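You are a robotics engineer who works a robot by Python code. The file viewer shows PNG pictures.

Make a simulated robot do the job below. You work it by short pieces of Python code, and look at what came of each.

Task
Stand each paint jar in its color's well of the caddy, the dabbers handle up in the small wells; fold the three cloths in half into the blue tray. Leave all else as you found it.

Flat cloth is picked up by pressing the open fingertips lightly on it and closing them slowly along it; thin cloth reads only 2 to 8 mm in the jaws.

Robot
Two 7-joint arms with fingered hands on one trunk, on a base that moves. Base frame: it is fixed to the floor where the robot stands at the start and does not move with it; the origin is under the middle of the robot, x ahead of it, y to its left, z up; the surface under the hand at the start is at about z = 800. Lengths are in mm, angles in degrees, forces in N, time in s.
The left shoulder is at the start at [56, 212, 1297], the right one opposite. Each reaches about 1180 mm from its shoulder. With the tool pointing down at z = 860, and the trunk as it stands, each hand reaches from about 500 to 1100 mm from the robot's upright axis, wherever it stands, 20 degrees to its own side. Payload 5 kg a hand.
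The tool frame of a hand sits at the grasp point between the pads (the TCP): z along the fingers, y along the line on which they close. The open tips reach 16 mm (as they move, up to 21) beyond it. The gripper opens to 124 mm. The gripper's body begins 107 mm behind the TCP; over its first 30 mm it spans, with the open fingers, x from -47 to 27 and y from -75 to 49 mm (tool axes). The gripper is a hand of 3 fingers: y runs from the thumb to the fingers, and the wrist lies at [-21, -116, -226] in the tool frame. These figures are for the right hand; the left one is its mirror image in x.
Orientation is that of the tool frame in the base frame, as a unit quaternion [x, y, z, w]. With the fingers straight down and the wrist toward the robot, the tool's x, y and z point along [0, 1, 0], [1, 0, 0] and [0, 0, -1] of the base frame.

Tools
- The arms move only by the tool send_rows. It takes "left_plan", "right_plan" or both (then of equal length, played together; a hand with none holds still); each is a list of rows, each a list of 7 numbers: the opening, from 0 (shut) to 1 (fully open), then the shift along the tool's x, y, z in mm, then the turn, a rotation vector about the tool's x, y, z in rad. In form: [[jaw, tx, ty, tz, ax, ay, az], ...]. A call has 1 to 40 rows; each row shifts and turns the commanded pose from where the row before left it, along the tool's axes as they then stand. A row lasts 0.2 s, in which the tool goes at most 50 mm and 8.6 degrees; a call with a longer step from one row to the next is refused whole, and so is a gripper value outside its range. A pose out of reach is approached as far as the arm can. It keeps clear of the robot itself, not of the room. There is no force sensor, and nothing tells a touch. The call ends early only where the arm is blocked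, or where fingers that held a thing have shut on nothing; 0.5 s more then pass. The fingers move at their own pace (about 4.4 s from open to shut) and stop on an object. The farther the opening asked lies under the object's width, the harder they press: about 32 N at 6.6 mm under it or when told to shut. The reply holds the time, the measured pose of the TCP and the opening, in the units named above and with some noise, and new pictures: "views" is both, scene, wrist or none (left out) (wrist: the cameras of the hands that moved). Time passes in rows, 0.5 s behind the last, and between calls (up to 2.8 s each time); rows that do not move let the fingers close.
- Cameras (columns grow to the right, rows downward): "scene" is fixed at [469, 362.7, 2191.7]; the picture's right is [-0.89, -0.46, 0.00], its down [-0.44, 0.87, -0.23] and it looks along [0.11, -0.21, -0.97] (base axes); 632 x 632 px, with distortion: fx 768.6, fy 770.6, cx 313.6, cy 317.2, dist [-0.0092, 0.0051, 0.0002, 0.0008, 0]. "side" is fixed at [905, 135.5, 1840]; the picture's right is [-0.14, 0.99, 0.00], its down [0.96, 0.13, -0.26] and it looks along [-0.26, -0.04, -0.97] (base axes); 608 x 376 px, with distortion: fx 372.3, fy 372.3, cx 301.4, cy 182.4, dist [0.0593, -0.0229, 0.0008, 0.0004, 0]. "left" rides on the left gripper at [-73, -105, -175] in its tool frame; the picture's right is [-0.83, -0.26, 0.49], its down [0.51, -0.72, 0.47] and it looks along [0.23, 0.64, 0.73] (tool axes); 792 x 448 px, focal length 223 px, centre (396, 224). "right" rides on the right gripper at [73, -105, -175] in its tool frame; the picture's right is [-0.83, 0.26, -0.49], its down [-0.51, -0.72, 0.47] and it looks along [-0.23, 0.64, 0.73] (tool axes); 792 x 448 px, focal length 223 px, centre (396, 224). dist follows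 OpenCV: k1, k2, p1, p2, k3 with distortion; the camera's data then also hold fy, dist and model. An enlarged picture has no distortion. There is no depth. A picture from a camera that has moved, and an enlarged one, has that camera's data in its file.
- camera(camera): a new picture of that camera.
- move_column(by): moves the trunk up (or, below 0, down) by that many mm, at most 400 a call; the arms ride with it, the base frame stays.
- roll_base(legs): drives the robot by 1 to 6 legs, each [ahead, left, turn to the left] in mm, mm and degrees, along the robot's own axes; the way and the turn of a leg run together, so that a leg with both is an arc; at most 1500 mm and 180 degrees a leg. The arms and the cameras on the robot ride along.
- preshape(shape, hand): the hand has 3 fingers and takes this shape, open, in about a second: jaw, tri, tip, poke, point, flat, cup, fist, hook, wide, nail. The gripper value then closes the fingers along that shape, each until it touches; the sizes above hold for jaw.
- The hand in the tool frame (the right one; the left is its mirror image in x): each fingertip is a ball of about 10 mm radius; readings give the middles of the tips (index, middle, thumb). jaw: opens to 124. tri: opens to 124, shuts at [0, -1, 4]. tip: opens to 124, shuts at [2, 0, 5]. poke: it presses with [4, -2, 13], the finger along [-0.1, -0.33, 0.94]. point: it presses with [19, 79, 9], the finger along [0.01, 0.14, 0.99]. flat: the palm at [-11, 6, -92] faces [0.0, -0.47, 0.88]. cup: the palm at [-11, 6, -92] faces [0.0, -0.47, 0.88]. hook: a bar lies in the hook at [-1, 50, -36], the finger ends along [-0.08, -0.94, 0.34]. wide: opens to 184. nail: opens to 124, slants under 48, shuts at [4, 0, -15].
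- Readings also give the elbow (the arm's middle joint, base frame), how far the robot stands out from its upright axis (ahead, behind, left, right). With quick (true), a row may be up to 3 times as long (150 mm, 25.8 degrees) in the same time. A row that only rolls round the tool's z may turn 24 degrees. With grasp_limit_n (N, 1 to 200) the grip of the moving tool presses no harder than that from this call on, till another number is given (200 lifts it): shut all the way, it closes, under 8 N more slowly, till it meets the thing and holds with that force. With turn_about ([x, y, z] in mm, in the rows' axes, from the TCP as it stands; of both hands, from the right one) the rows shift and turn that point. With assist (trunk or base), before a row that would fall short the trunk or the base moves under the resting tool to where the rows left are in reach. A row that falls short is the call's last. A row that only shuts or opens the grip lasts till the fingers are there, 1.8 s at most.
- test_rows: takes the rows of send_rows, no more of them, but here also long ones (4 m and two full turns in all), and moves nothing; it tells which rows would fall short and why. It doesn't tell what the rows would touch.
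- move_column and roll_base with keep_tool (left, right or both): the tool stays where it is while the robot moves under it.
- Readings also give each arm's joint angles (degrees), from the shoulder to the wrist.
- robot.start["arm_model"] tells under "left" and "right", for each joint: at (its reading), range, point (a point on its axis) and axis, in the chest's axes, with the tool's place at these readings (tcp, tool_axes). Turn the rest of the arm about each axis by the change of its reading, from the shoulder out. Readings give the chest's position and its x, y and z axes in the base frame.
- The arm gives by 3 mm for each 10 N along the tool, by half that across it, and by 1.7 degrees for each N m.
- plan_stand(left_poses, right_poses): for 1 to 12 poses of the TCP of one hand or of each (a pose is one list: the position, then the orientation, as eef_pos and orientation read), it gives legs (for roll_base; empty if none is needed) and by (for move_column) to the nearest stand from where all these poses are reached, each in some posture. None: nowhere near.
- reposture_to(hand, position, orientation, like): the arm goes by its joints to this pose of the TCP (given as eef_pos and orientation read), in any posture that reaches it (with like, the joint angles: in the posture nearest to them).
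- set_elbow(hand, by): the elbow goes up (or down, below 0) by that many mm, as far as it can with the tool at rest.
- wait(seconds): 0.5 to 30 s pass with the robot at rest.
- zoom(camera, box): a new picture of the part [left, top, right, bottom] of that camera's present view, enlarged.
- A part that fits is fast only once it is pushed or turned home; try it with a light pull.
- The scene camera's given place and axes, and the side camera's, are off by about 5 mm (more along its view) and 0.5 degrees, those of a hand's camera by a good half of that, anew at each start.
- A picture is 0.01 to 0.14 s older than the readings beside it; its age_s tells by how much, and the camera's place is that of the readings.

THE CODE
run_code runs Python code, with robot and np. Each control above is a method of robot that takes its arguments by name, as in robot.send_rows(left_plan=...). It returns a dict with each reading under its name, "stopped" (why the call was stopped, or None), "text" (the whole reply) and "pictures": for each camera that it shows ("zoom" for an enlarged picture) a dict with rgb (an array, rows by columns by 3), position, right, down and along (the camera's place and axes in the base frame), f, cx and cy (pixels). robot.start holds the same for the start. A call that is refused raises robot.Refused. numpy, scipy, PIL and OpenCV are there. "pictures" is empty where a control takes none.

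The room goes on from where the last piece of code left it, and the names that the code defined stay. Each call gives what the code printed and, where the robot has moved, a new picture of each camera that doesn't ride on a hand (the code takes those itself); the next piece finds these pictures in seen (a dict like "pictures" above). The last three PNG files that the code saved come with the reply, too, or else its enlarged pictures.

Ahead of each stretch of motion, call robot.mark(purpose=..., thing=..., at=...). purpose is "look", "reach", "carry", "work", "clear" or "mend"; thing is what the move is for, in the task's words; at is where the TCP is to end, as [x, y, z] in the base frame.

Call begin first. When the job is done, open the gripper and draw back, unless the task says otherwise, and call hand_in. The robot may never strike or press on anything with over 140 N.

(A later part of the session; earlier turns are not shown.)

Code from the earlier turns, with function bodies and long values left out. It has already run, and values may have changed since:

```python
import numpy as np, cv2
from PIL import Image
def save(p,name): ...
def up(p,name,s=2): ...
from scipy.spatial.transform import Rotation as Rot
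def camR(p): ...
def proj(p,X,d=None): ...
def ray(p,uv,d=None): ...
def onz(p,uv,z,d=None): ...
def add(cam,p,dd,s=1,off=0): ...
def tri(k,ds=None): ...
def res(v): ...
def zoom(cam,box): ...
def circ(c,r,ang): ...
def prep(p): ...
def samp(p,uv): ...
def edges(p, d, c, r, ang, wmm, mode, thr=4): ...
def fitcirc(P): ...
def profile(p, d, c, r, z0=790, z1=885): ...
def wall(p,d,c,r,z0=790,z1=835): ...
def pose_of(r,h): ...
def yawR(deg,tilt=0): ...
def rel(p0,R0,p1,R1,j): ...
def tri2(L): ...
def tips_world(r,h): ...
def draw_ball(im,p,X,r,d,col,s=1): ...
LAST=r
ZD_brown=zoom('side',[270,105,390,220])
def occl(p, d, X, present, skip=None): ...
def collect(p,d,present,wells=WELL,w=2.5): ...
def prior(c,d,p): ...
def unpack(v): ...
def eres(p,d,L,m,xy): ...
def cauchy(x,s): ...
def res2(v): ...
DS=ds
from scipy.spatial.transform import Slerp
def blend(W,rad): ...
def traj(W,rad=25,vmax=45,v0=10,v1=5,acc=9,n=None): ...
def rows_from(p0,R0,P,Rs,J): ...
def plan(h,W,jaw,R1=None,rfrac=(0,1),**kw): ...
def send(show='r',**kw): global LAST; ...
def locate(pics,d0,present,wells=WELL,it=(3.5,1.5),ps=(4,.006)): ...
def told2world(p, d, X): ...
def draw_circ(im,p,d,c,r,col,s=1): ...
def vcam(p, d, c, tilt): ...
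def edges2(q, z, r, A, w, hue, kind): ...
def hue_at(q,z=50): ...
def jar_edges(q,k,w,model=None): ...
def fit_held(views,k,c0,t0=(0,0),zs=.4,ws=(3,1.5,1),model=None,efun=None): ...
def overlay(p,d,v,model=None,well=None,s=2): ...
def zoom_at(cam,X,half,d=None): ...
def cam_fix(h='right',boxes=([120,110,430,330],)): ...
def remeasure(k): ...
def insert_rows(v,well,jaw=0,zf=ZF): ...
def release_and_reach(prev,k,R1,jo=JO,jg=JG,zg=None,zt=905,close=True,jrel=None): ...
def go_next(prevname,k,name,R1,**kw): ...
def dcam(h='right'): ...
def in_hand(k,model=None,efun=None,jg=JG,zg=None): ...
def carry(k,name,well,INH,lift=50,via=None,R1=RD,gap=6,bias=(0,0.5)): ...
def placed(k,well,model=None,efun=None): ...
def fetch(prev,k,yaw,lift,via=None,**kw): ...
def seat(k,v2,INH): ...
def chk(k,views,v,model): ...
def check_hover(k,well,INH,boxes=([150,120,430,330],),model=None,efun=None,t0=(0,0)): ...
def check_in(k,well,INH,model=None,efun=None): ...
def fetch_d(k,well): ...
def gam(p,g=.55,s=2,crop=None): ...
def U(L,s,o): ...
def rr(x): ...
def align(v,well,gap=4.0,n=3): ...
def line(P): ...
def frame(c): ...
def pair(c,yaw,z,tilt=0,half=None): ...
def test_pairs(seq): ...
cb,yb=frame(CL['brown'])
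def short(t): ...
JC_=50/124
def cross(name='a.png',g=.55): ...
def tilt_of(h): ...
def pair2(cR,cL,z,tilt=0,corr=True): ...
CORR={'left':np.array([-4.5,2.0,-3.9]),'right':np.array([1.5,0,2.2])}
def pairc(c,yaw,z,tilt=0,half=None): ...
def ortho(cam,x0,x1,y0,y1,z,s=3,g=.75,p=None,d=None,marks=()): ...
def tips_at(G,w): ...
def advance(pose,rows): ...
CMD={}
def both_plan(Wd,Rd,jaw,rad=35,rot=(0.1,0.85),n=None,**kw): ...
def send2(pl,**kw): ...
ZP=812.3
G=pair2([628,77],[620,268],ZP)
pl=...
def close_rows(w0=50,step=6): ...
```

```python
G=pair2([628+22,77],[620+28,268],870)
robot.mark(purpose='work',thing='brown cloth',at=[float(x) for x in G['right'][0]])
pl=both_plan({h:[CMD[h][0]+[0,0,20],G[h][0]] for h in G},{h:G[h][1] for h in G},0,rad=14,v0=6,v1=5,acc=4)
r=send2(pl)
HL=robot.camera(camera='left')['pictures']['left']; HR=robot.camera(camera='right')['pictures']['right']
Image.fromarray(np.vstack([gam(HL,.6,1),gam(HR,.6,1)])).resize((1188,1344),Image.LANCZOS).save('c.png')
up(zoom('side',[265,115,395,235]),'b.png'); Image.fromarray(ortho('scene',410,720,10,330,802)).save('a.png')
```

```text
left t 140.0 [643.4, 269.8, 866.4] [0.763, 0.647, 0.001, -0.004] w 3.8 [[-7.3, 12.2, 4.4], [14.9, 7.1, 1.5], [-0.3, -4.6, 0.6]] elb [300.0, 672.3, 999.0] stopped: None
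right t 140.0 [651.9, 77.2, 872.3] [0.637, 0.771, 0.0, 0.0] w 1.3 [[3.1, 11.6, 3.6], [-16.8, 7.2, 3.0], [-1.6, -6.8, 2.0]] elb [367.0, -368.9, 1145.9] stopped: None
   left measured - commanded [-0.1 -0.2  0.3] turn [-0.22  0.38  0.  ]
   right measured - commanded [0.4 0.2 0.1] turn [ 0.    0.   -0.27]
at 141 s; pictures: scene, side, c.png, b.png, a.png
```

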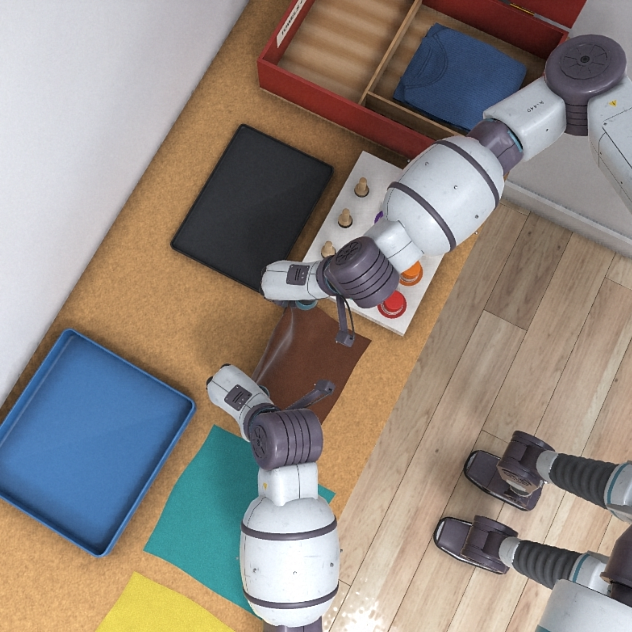

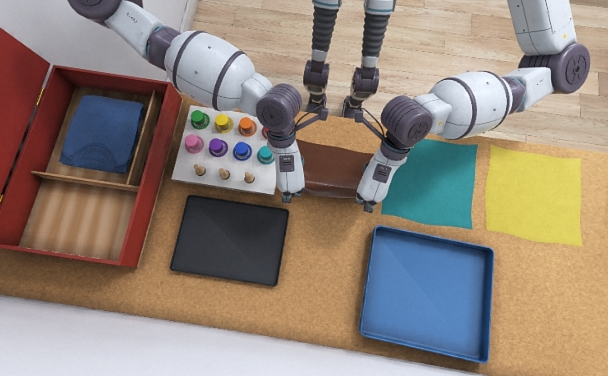

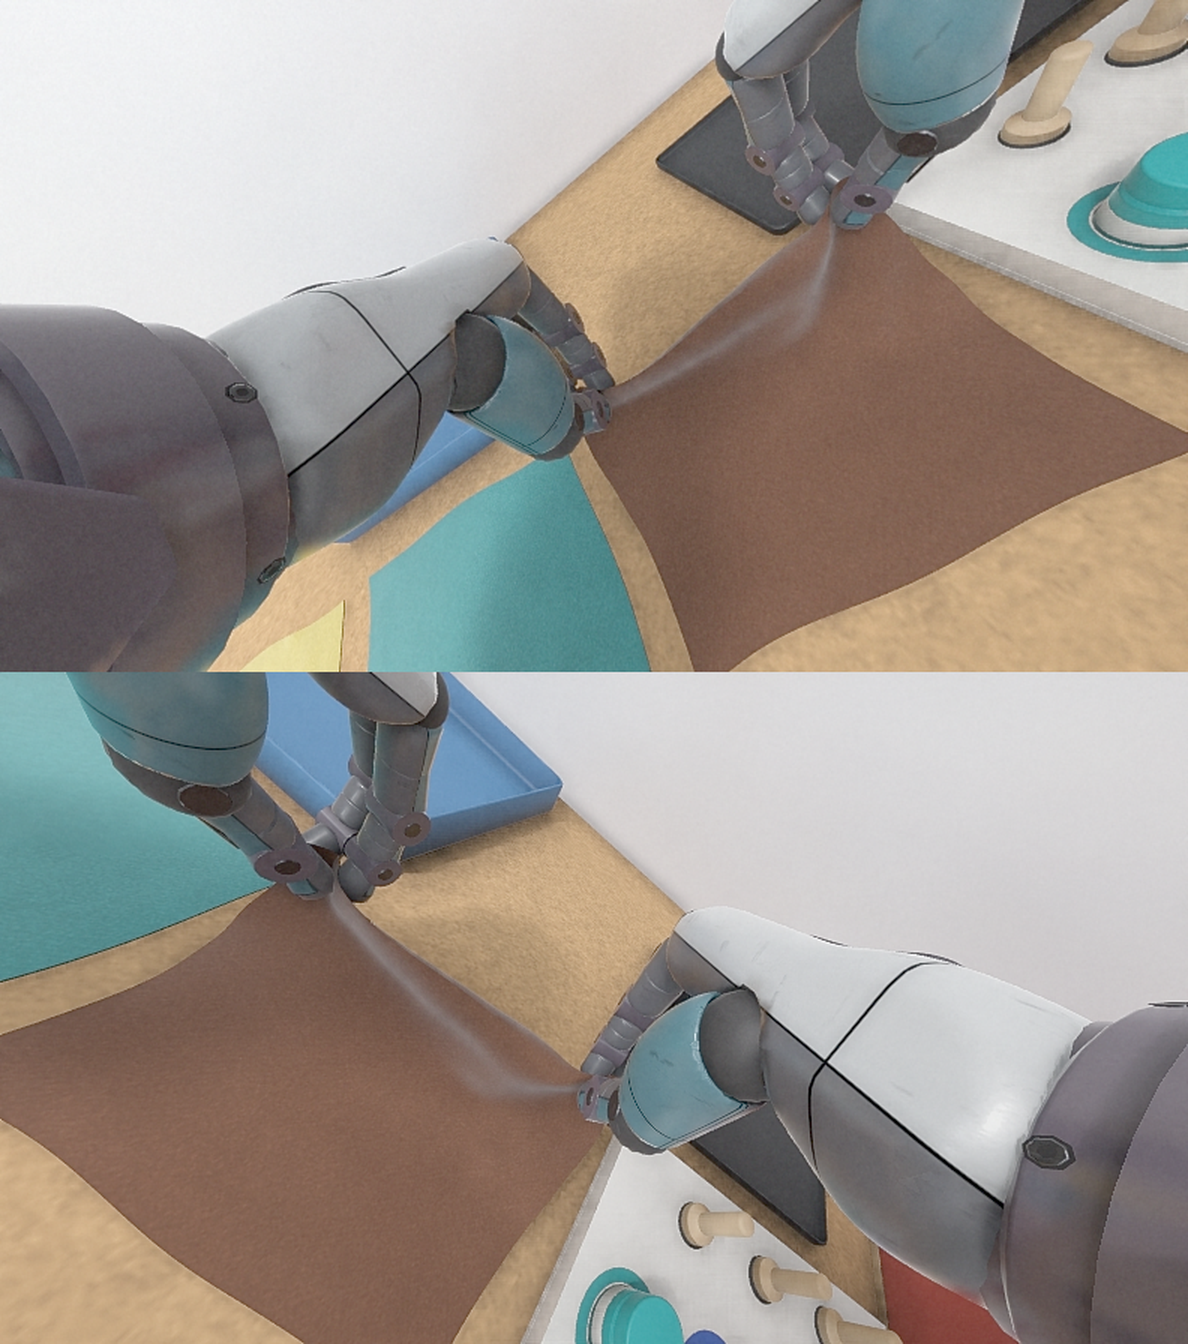

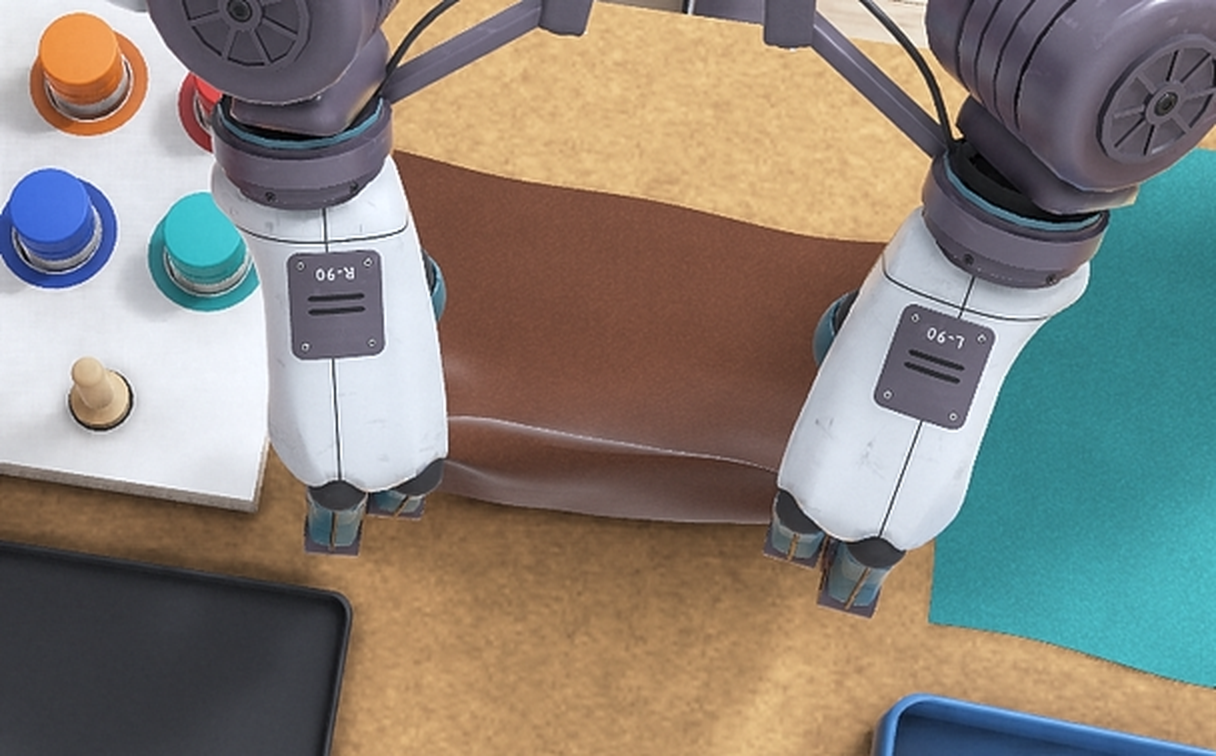

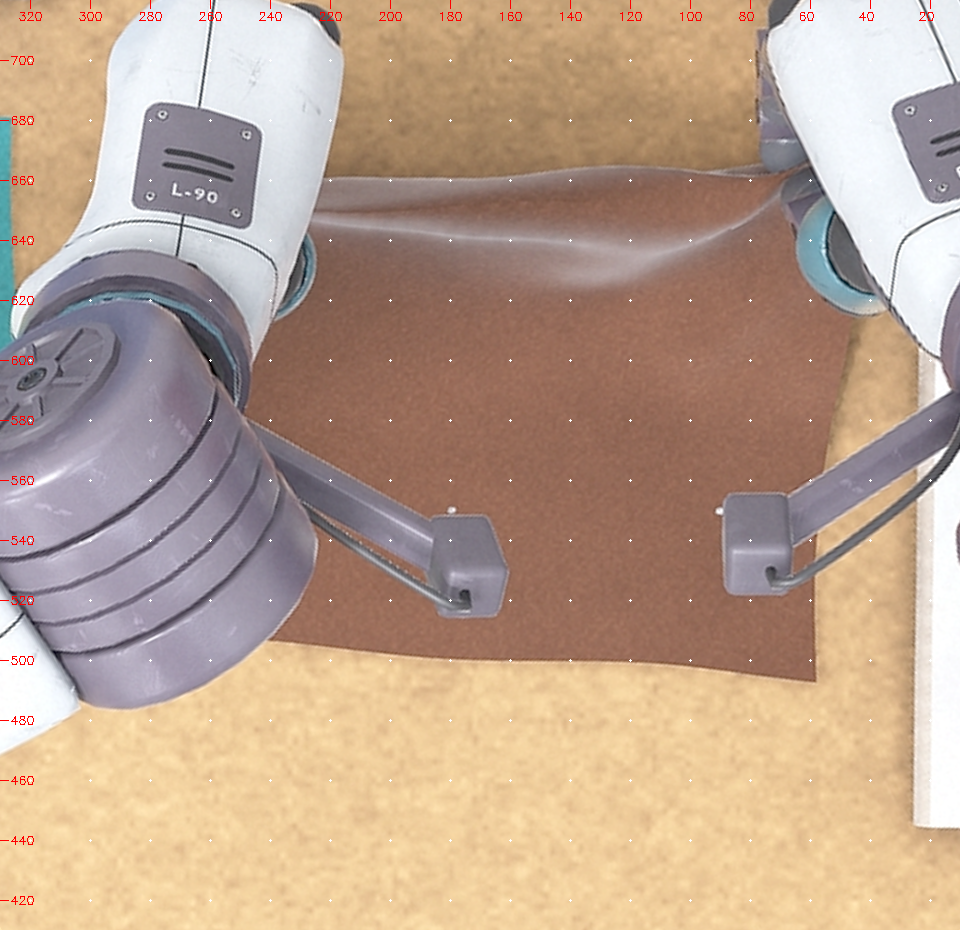

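```python
robot.mark(purpose='mend',thing='brown cloth',at=[648.,77.,826.])
G1=pair2([660,77],[658,268],843,tilt=8); G2=pair2([649,77],[647,268],825,tilt=10)
pl=both_plan({h:[G1[h][0],G2[h][0]] for h in G},{h:G2[h][1] for h in G},0,rad=8,v0=6,v1=4,acc=3,rot=(0,.6))
for h in pl: pl[h]+=[[40/124,0,0,0,0,0,0]]
print(short(robot.test_rows(**pl)['text']))
r=send2(pl)
def hands(name='c.png'):
    global HL,HR
    HL=robot.camera(camera='left')['pictures']['left']; HR=robot.camera(camera='right')['pictures']['right']
    Image.fromarray(np.vstack([gam(HL,.6,1),gam(HR,.6,1)])).resize((1188,1344),Image.LANCZOS).save(name)
hands(); up(zoom('side',[265,115,395,235]),'b.png'); Image.fromarray(ortho('scene',440,750,10,330,802)).save('a.png')
```

```text
right hand would fall short: row 5 (row 5: joint 5 at its end (1 is at the shoulder); short by 5.0 mm and 0.0 degrees; another posture of the arm reaches the last pose; w
left t 142.9 [644.8, 270.3, 825.3] [0.761, 0.644, 0.067, 0.051] w 3.6 [[-7.4, 12.3, 3.5], [15.2, 7.9, 2.7], [1.2, -5.8, 0.8]] elb [261.1, 679.9, 978.0] stopped: None
right t 142.9 [655.7, 77.3, 836.1] [0.636, 0.767, 0.054, 0.065] w 0.7 [[3.7, 11.5, 4.7], [-16.8, 7.2, 3.0], [-1.6, -6.8, 2.0]] elb [396.0, -362.0, 1202.0] stopped: None
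   left measured - commanded [2.3 0.3 4.2] turn [-0.08  0.33  0.15]
   right measured - commanded [5.2 0.3 8.9] turn [ 0.32 -0.04 -0.08]
at 144 s; pictures: scene, side, c.png, b.png, a.png
```

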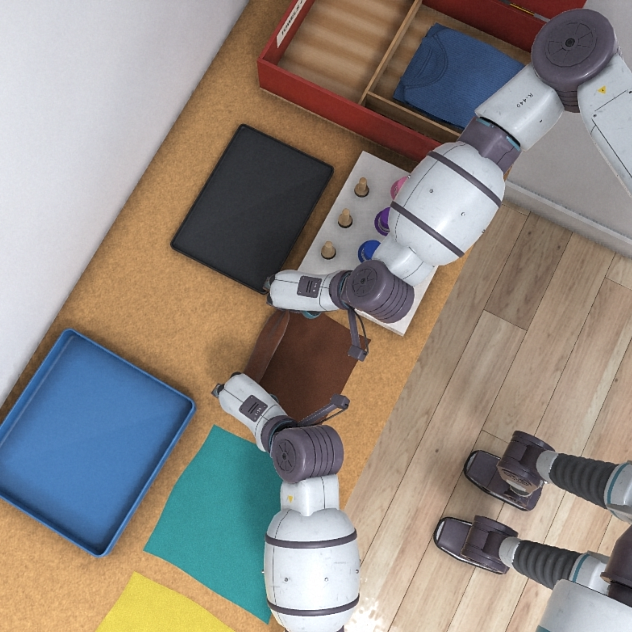

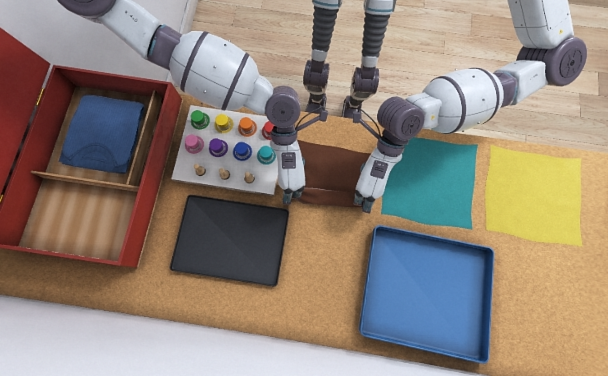

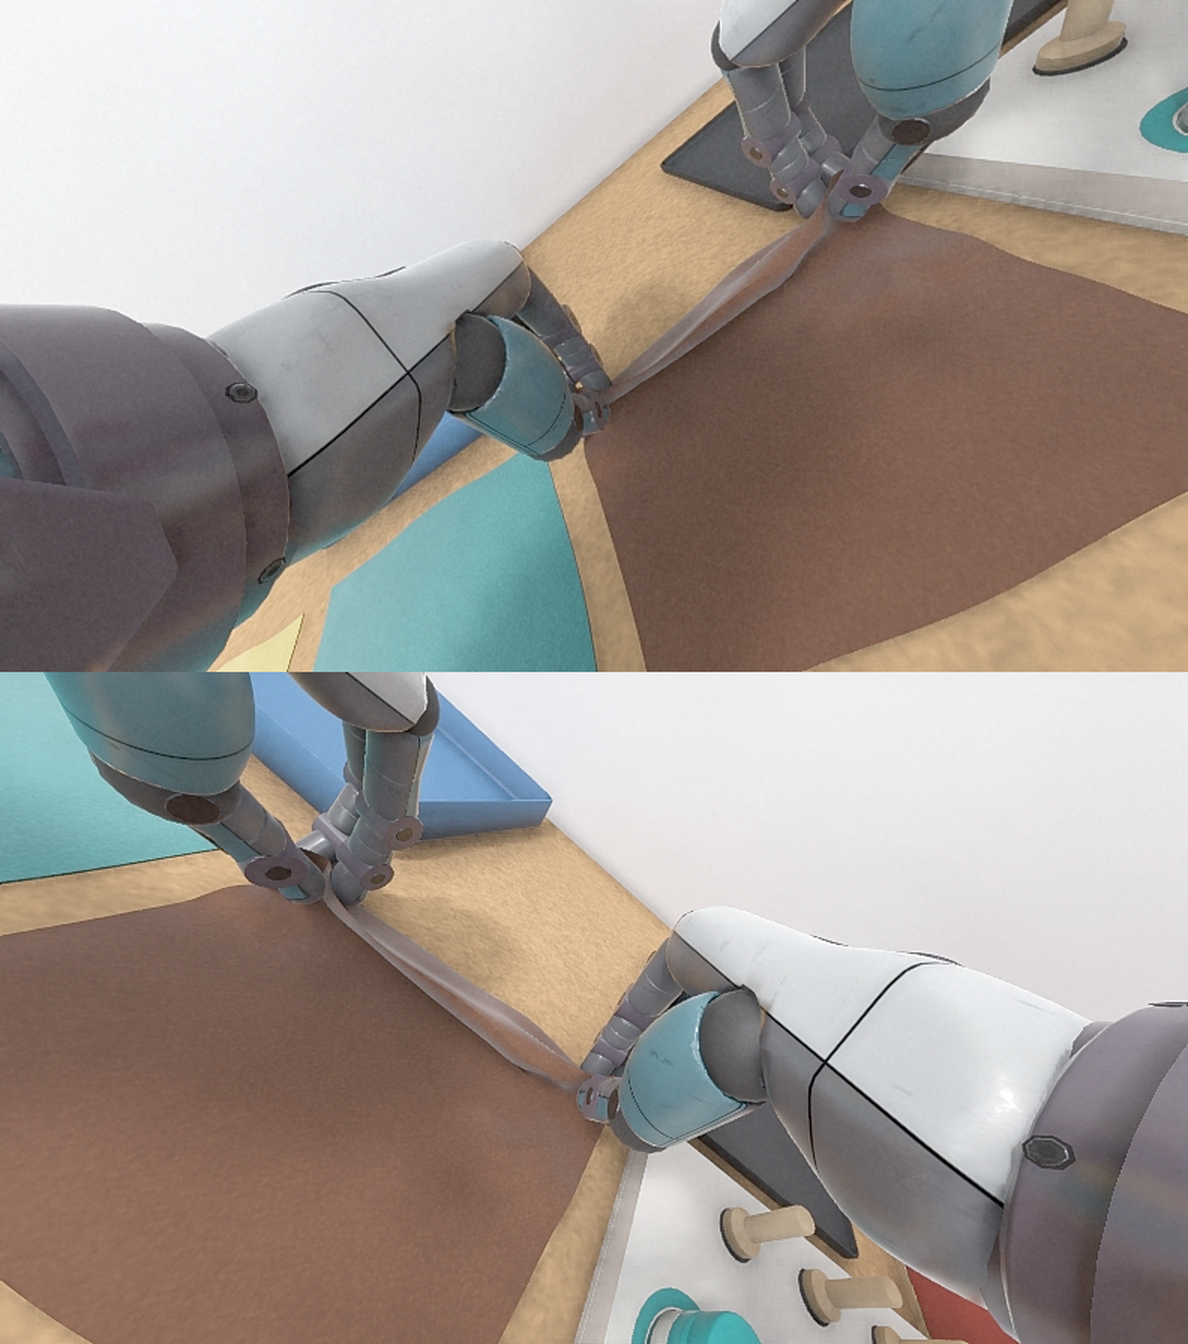

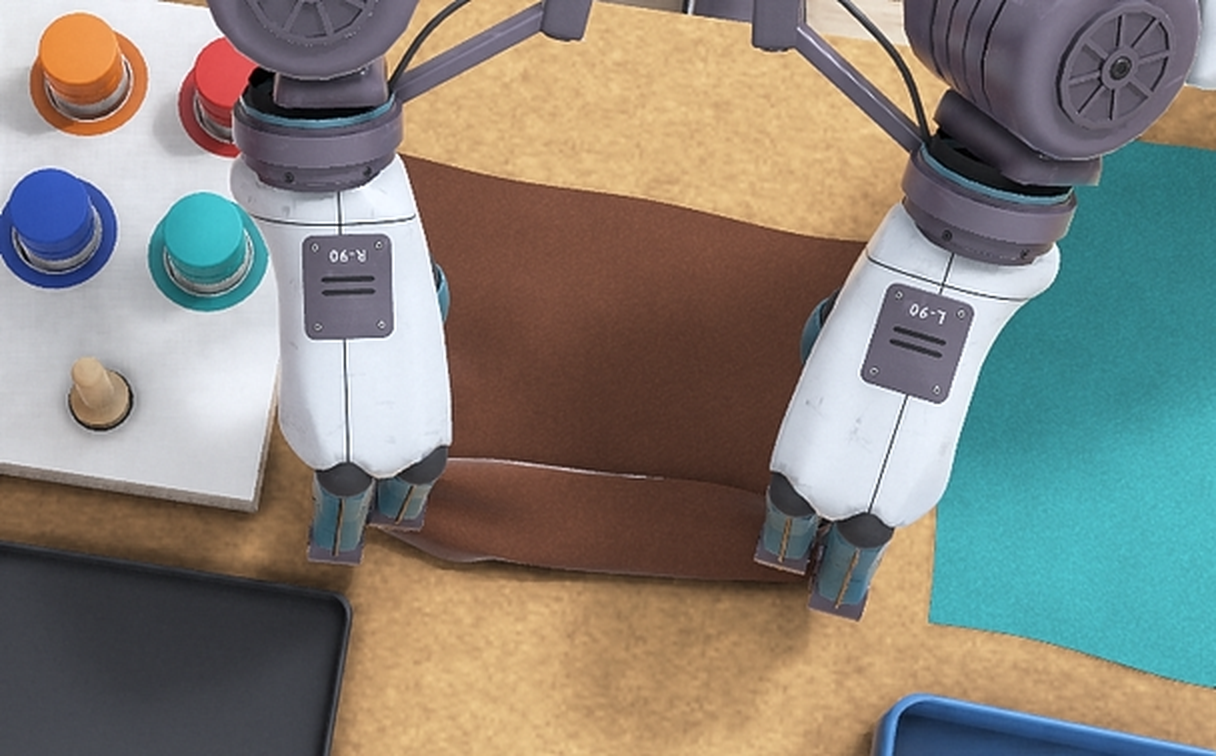

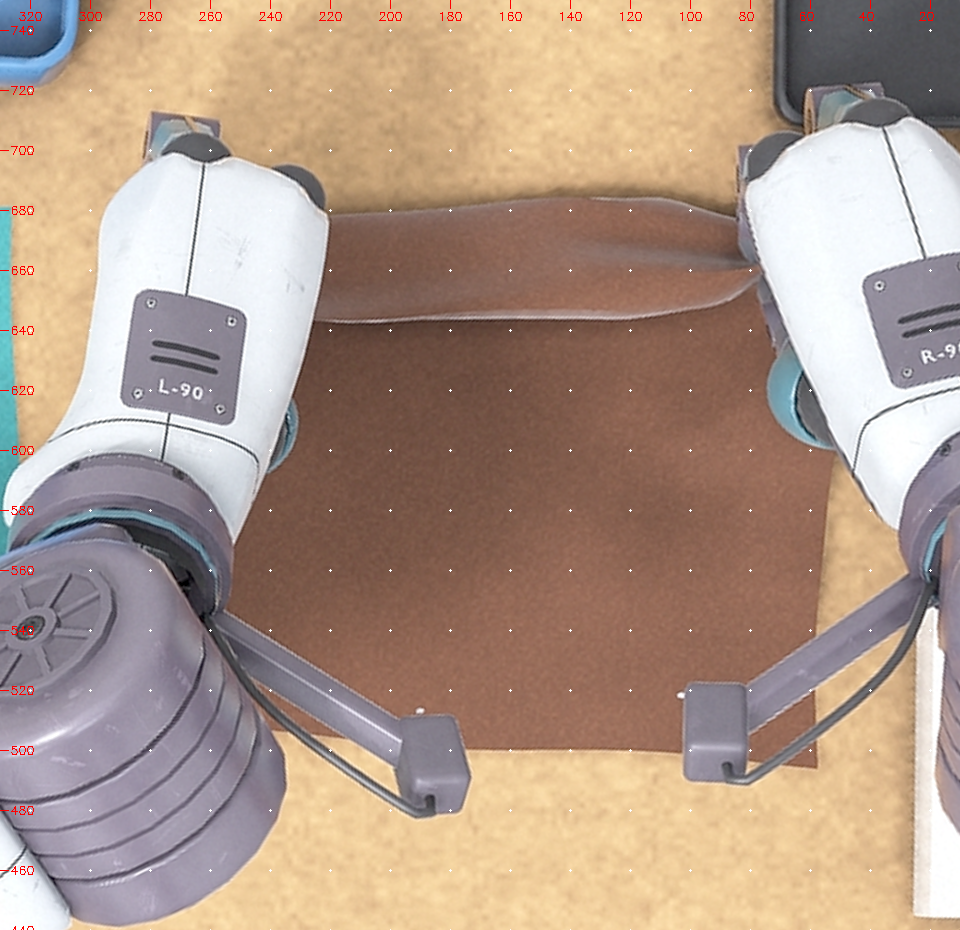

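```python
CMD={h:pose_of(LAST,h) for h in ('left','right')}
robot.mark(purpose='mend',thing='brown cloth',at=[630.,80.,850.])
G=pair2([628,82],[636,268],852)
r=send2({h+'_plan':[[42/124,0,0,0,0,0,0]] for h in G})
hands(); up(zoom('side',[265,115,395,235]),'b.png'); Image.fromarray(ortho('scene',440,750,10,330,802)).save('a.png')
```

```text
left t 145.1 [644.8, 270.3, 825.3] [0.761, 0.644, 0.067, 0.052] w 42.6 [[-8.1, 31.3, 4.9], [14.7, 30.4, 4.9], [0.0, -32.0, 4.4]] elb [261.1, 679.9, 978.0] stopped: None
right t 145.1 [655.7, 77.7, 836.1] [0.636, 0.767, 0.054, 0.065] w 42.4 [[8.3, 31.0, 4.7], [-15.2, 30.9, 5.7], [-0.8, -32.5, 3.9]] elb [396.0, -362.0, 1202.0] stopped: None
   left measured - commanded [0. 0. 0.] turn [-0.09 -0.07 -0.01]
   right measured - commanded [0.  0.4 0. ] turn [ 0.  0. -0.]
at 145 s; pictures: scene, side, c.png, b.png, a.png
```

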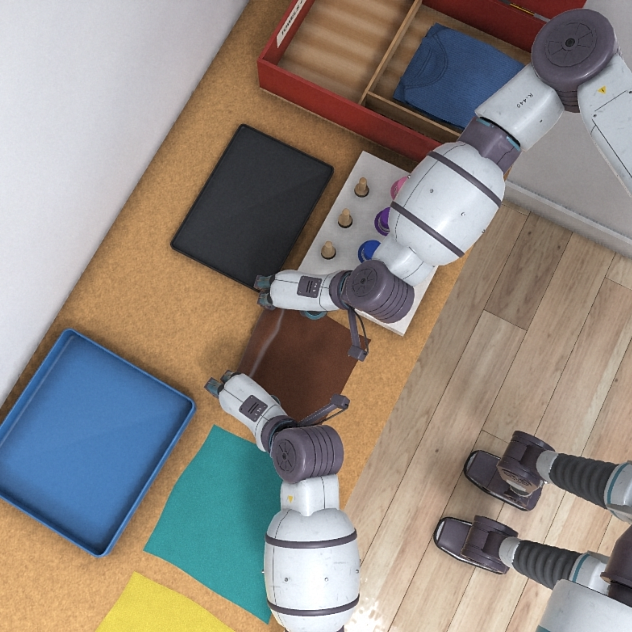

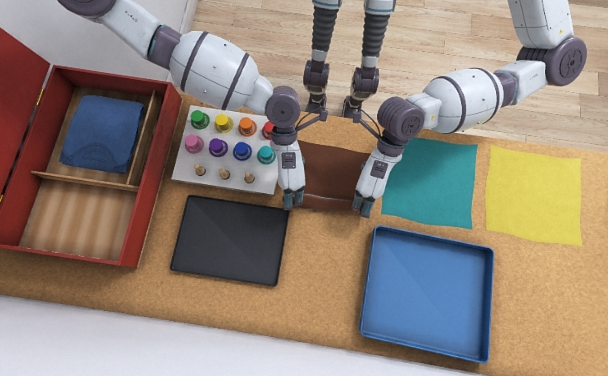

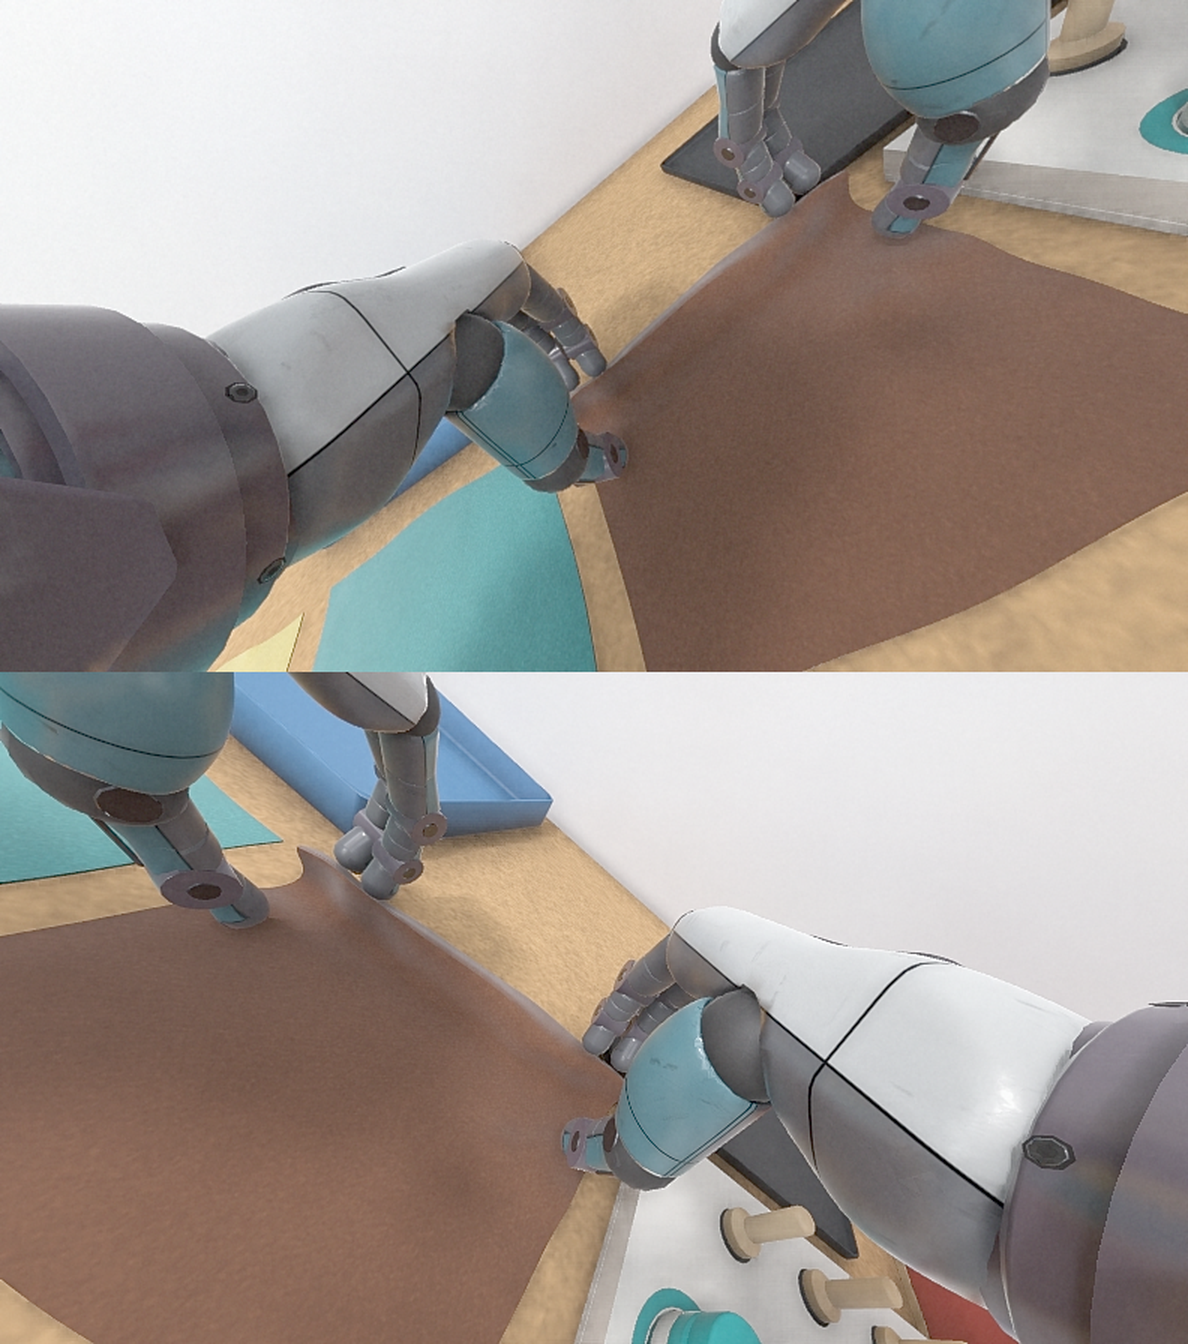

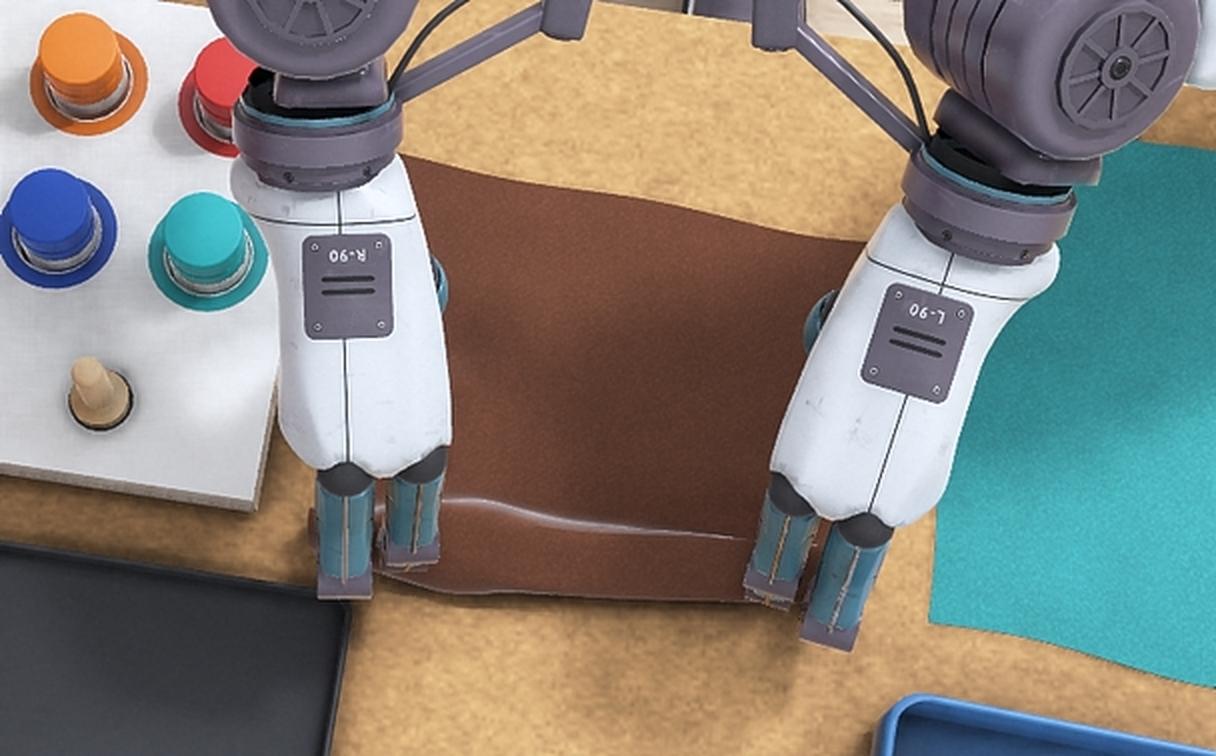

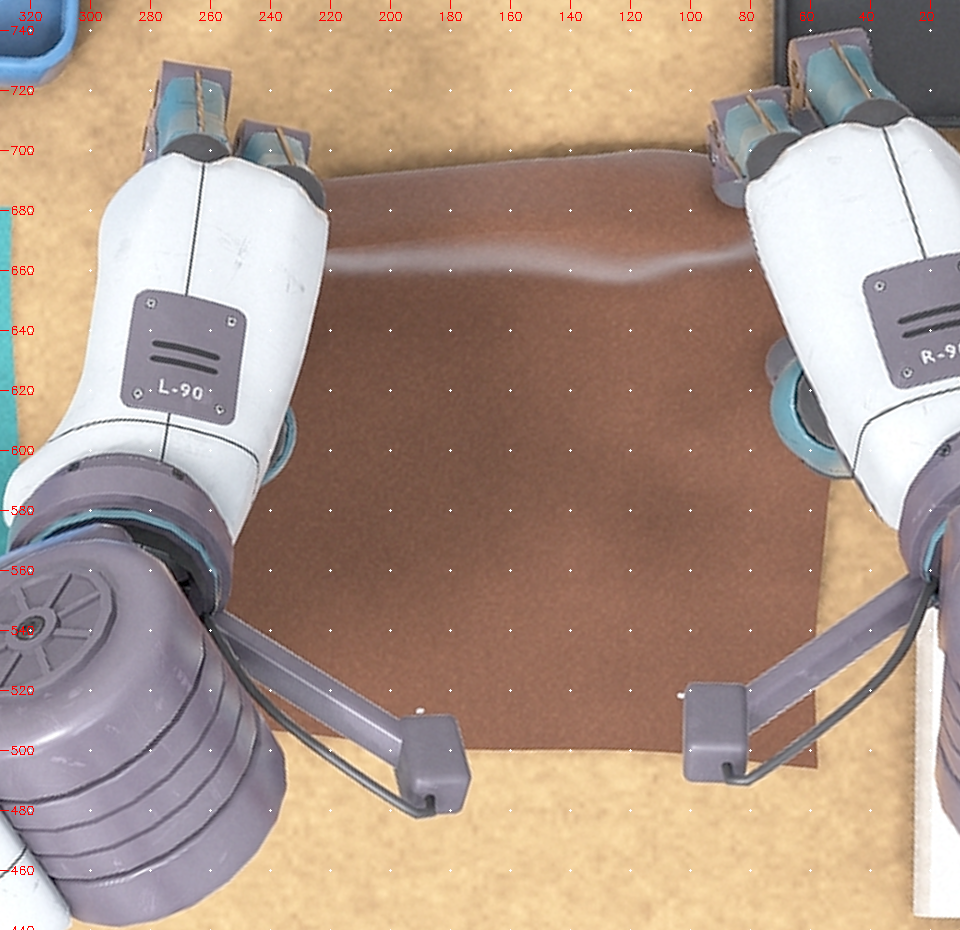

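```python
def mask_of(p,col):
    hsv=cv2.cvtColor(p['rgb'],cv2.COLOR_RGB2HSV); h,s_,v_=[hsv[...,i].astype(int) for i in range(3)]
    m={'brown':((h<12)|(h>175))&(s_>90)&(v_<190),'teal':(h>80)&(h<96)&(s_>110),'yellow':(h>23)&(h<36)&(s_>110)}[col]
    m=cv2.morphologyEx(m.astype(np.uint8),cv2.MORPH_OPEN,np.ones((3,3),np.uint8)); return cv2.morphologyEx(m,cv2.MORPH_CLOSE,np.ones((3,3),np.uint8))
def contour(p,d,col,z=802):
    cs,_=cv2.findContours(mask_of(p,col),cv2.RETR_EXTERNAL,cv2.CHAIN_APPROX_NONE); c=max(cs,key=cv2.contourArea)[:,0]+.5
    return onz(p,c,z,d)[:,:2]
C0=contour(ZD_brown,DS['D'],'brown'); pn=zoom('scene',[215,280,415,480]); C1=contour(pn,DS['S'],'brown')
e0=C0[(C0[:,0]<450)&(C0[:,1]>53)&(C0[:,1]<295)]; e1=C1[(C1[:,0]<509)&(C1[:,1]>62)&(C1[:,1]<232)]
for y in range(60,295,20): print(y,np.round(np.median(e0[np.abs(e0[:,1]-y)<3,0]),1),np.round(np.median(e1[np.abs(e1[:,1]-y-8.6)<3,0]),1) if (np.abs(e1[:,1]-y-8.6)<3).any() else None)
f0=C0[(C0[:,0]>665)&(C0[:,1]>48)&(C0[:,1]<287)]
print([(y,round(float(np.median(f0[np.abs(f0[:,1]-y)<3,0])),1)) for y in range(55,290,20)])
print(onz(HL,np.array([(648,668),(597,488)])/1.5,802,dcam('left')),onz(HR,(np.array([(0,937),(0,1280),(85,1343)])-[0,672])/1.5,802,dcam('right')))
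```

```text
60 429.4 None
80 432.4 None
100 435.4 499.7
120 437.0 500.3
140 437.3 500.5
160 437.3 500.5
180 437.7 None
200 438.9 None
220 440.0 None
240 440.9 None
260 440.0 None
280 437.1 None
[(55, 677.7), (75, 677.7), (95, 679.4), (115, 682.2), (135, 685.8), (155, 688.2), (175, 688.9), (195, 687.8), (215, 686.1), (235, 684.9), (255, 684.3), (275, 684.6)]
[[526.81 300.4  802.  ]
 [610.09 295.13 802.  ]] [[558.95 299.55 802.  ]
 [500.75 194.83 802.  ]
 [498.96 167.98 802.  ]]
at 145 s; pictures: 471_zoom.png
```

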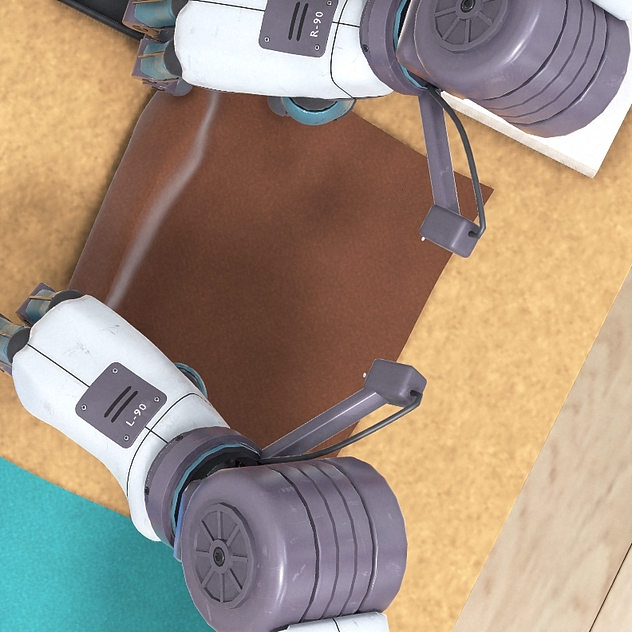

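```python
G=pair2([618.5,83],[625.5,270],ZP); J42=42/124
robot.mark(purpose='reach',thing='brown cloth',at=[float(x) for x in G['right'][0]])
pl=both_plan({h:[np.r_[CMD[h][0][:2],856+CORR[h][2]],np.r_[G[h][0][:2],856+CORR[h][2]],G[h][0]] for h in G},{h:G[h][1] for h in G},J42,rad=14,v0=7,v1=3,acc=5,rot=(0,.6))
t=short(robot.test_rows(**pl)['text']); print(t)
if t.startswith('every'):
    r=send2(pl); cross()
```

```text
every row is in reach
left t 147.0 [621.2, 271.7, 812.7] [0.778, 0.628, -0.001, -0.001] w 43.0 [[-8.1, 31.3, 4.9], [16.5, 30.9, 3.3], [0.0, -32.0, 4.4]] elb [270.9, 682.9, 989.1] stopped: None
right t 147.0 [619.6, 83.4, 819.1] [0.659, 0.752, 0.001, 0.001] w 42.4 [[8.9, 30.8, 4.8], [-15.2, 30.2, 3.9], [-0.8, -32.5, 3.9]] elb [404.0, -353.0, 1203.9] stopped: None
   left measured - commanded [ 0.2 -0.3  4.3] turn [-0.34 -0.02  0.04]
   right measured - commanded [-0.4  0.4  4.6] turn [-0.16 -0.01  0.31]
at 147 s; pictures: scene, side, a.png
```

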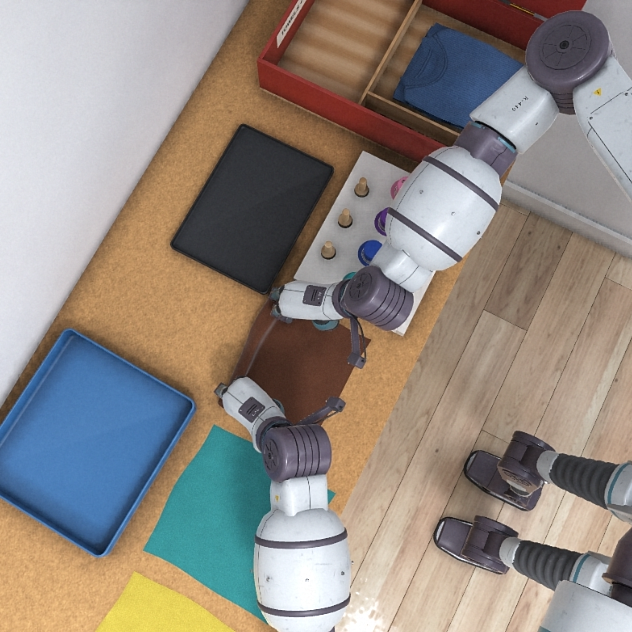

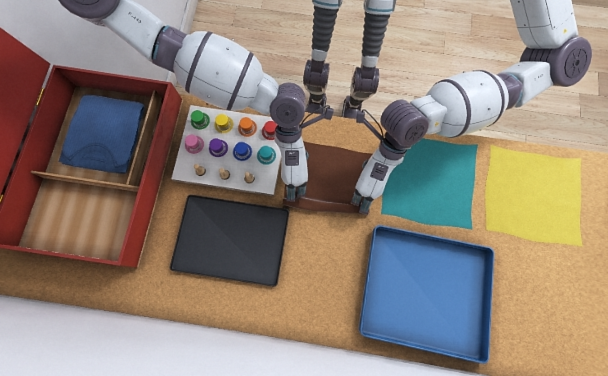

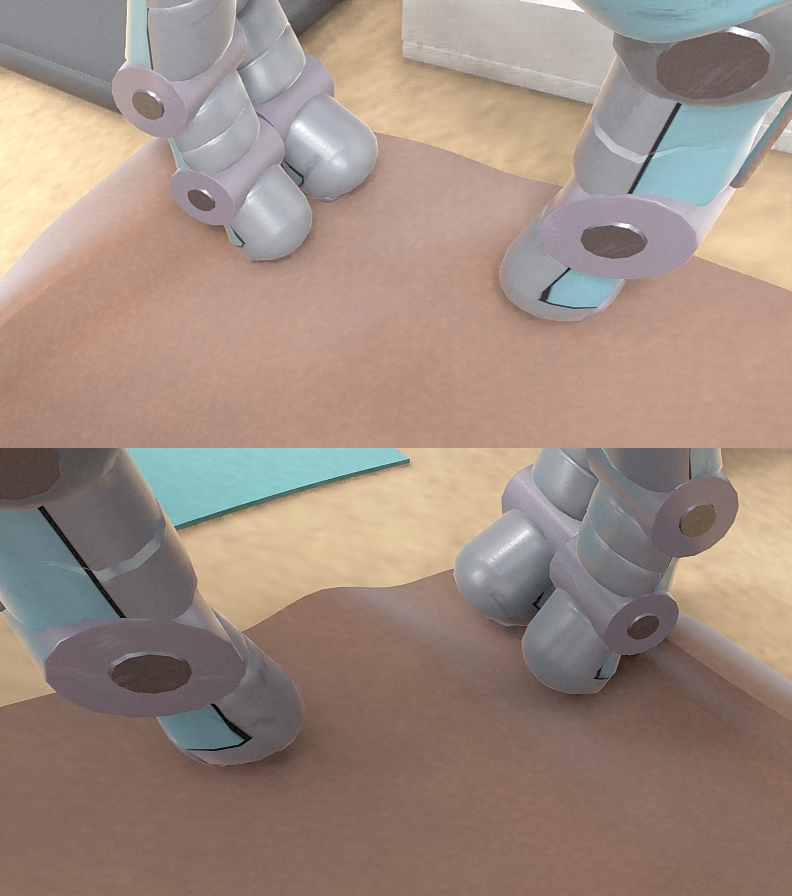

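```python
robot.mark(purpose='work',thing='brown cloth',at=[float(x) for x in LAST['right_eef_pos']])
r=send2(dict(left_plan=close_rows(42),right_plan=close_rows(42)))
cross(); Image.fromarray(ortho('scene',440,750,10,330,802)).save('b.png')
```

```text
left t 150.9 [620.6, 270.6, 812.5] [0.779, 0.627, -0.004, -0.001] w 0.0 [[-9.1, 4.7, 4.3], [15.2, 2.8, 3.8], [1.8, -4.0, 4.4]] elb [270.1, 683.1, 988.0] stopped: None
right t 150.9 [619.9, 82.7, 818.2] [0.659, 0.752, 0.001, 0.0] w 0.3 [[7.5, 6.6, 4.1], [-17.3, 6.5, 3.0], [-3.7, 3.2, -2.1]] elb [404.0, -352.9, 1203.0] stopped: None
   left measured - commanded [-0.4 -1.4  4.1] turn [-0.12 -0.28  0.2 ]
   right measured - commanded [-0.1 -0.3  3.7] turn [-0.09  0.08  0.31]
at 151 s; pictures: scene, side, a.png, b.png
```

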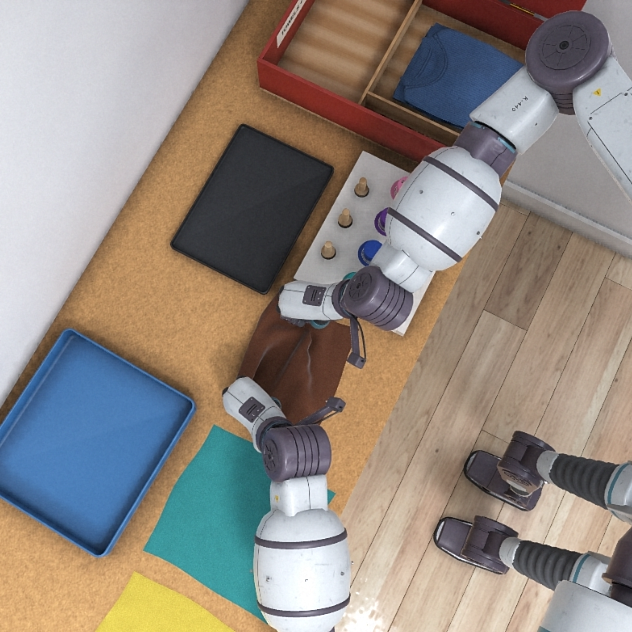

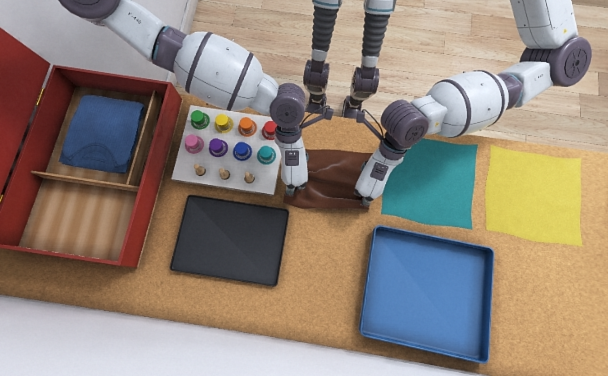

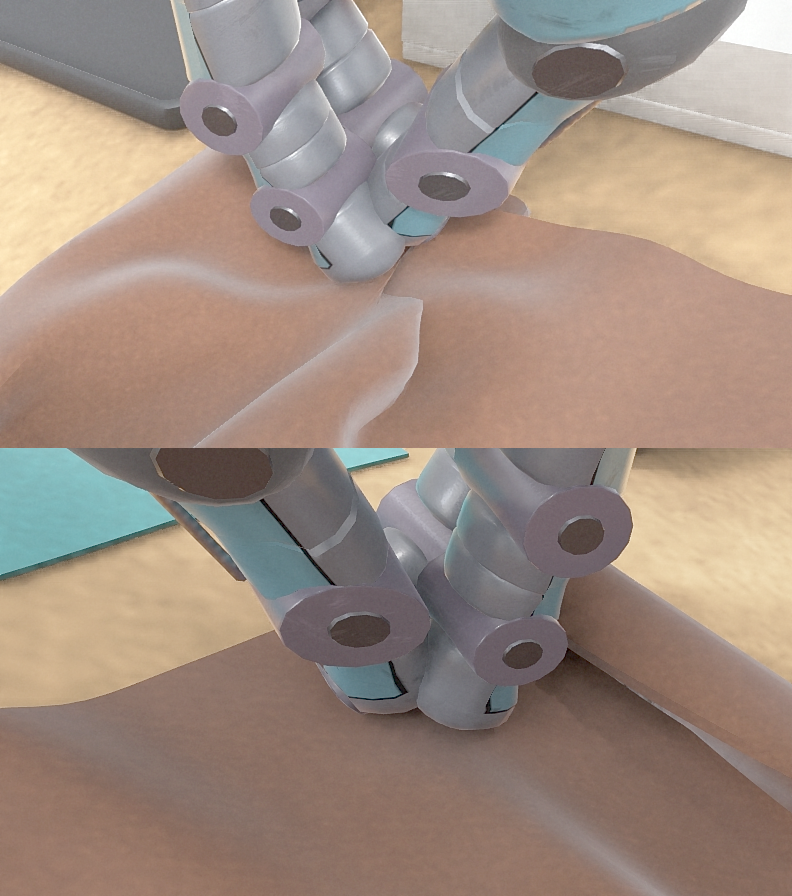

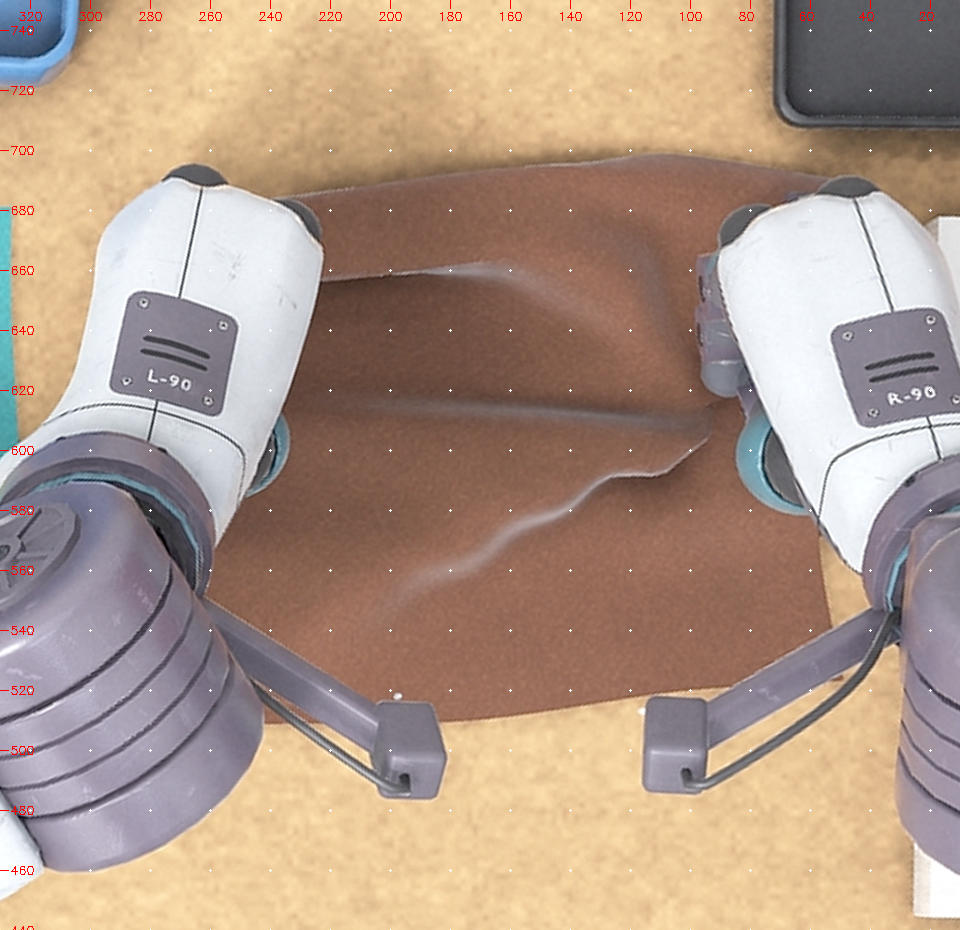

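```python
robot.mark(purpose='mend',thing='brown cloth',at=[620.,83.,840.])
J70=70/124
pl=dict(left_plan=[[0,0,0,-8,0,0,0],[J70,0,0,-8,0,0,0],[J70,0,0,-6,0,0,0],[J70,0,0,-3,0,0,0],[J70,0,0,0,0,0,0]],right_plan=[[0,0,0,-8,0,0,0],[0,0,0,-8,0,0,0],[0,0,0,-6,0,0,0],[0,0,0,-4,0,0,0],[0,0,0,0,0,0,0]])
r=send2(pl)
cross(); Image.fromarray(ortho('scene',440,750,10,330,802)).save('b.png'); hands()
```

```text
left t 152.4 [621.4, 271.8, 833.4] [0.778, 0.628, -0.003, -0.003] w 68.6 [[-9.4, 45.0, 4.7], [16.9, 43.4, 4.3], [-0.2, -45.1, 4.5]] elb [276.9, 684.1, 994.1] stopped: None
right t 152.4 [620.4, 82.8, 840.7] [0.659, 0.752, -0.001, -0.001] w 0.0 [[10.4, 6.0, 4.9], [-16.5, 5.8, 2.6], [-1.5, 2.6, -1.3]] elb [403.0, -357.2, 1215.0] stopped: None
   left measured - commanded [ 0.19 -0.15  0.  ] turn [-0.02 -0.05  0.04]
   right measured - commanded [ 0.4 -0.2  0.2] turn [0.16 0.01 0.31]
at 152 s; pictures: scene, side, a.png, b.png, c.png
```

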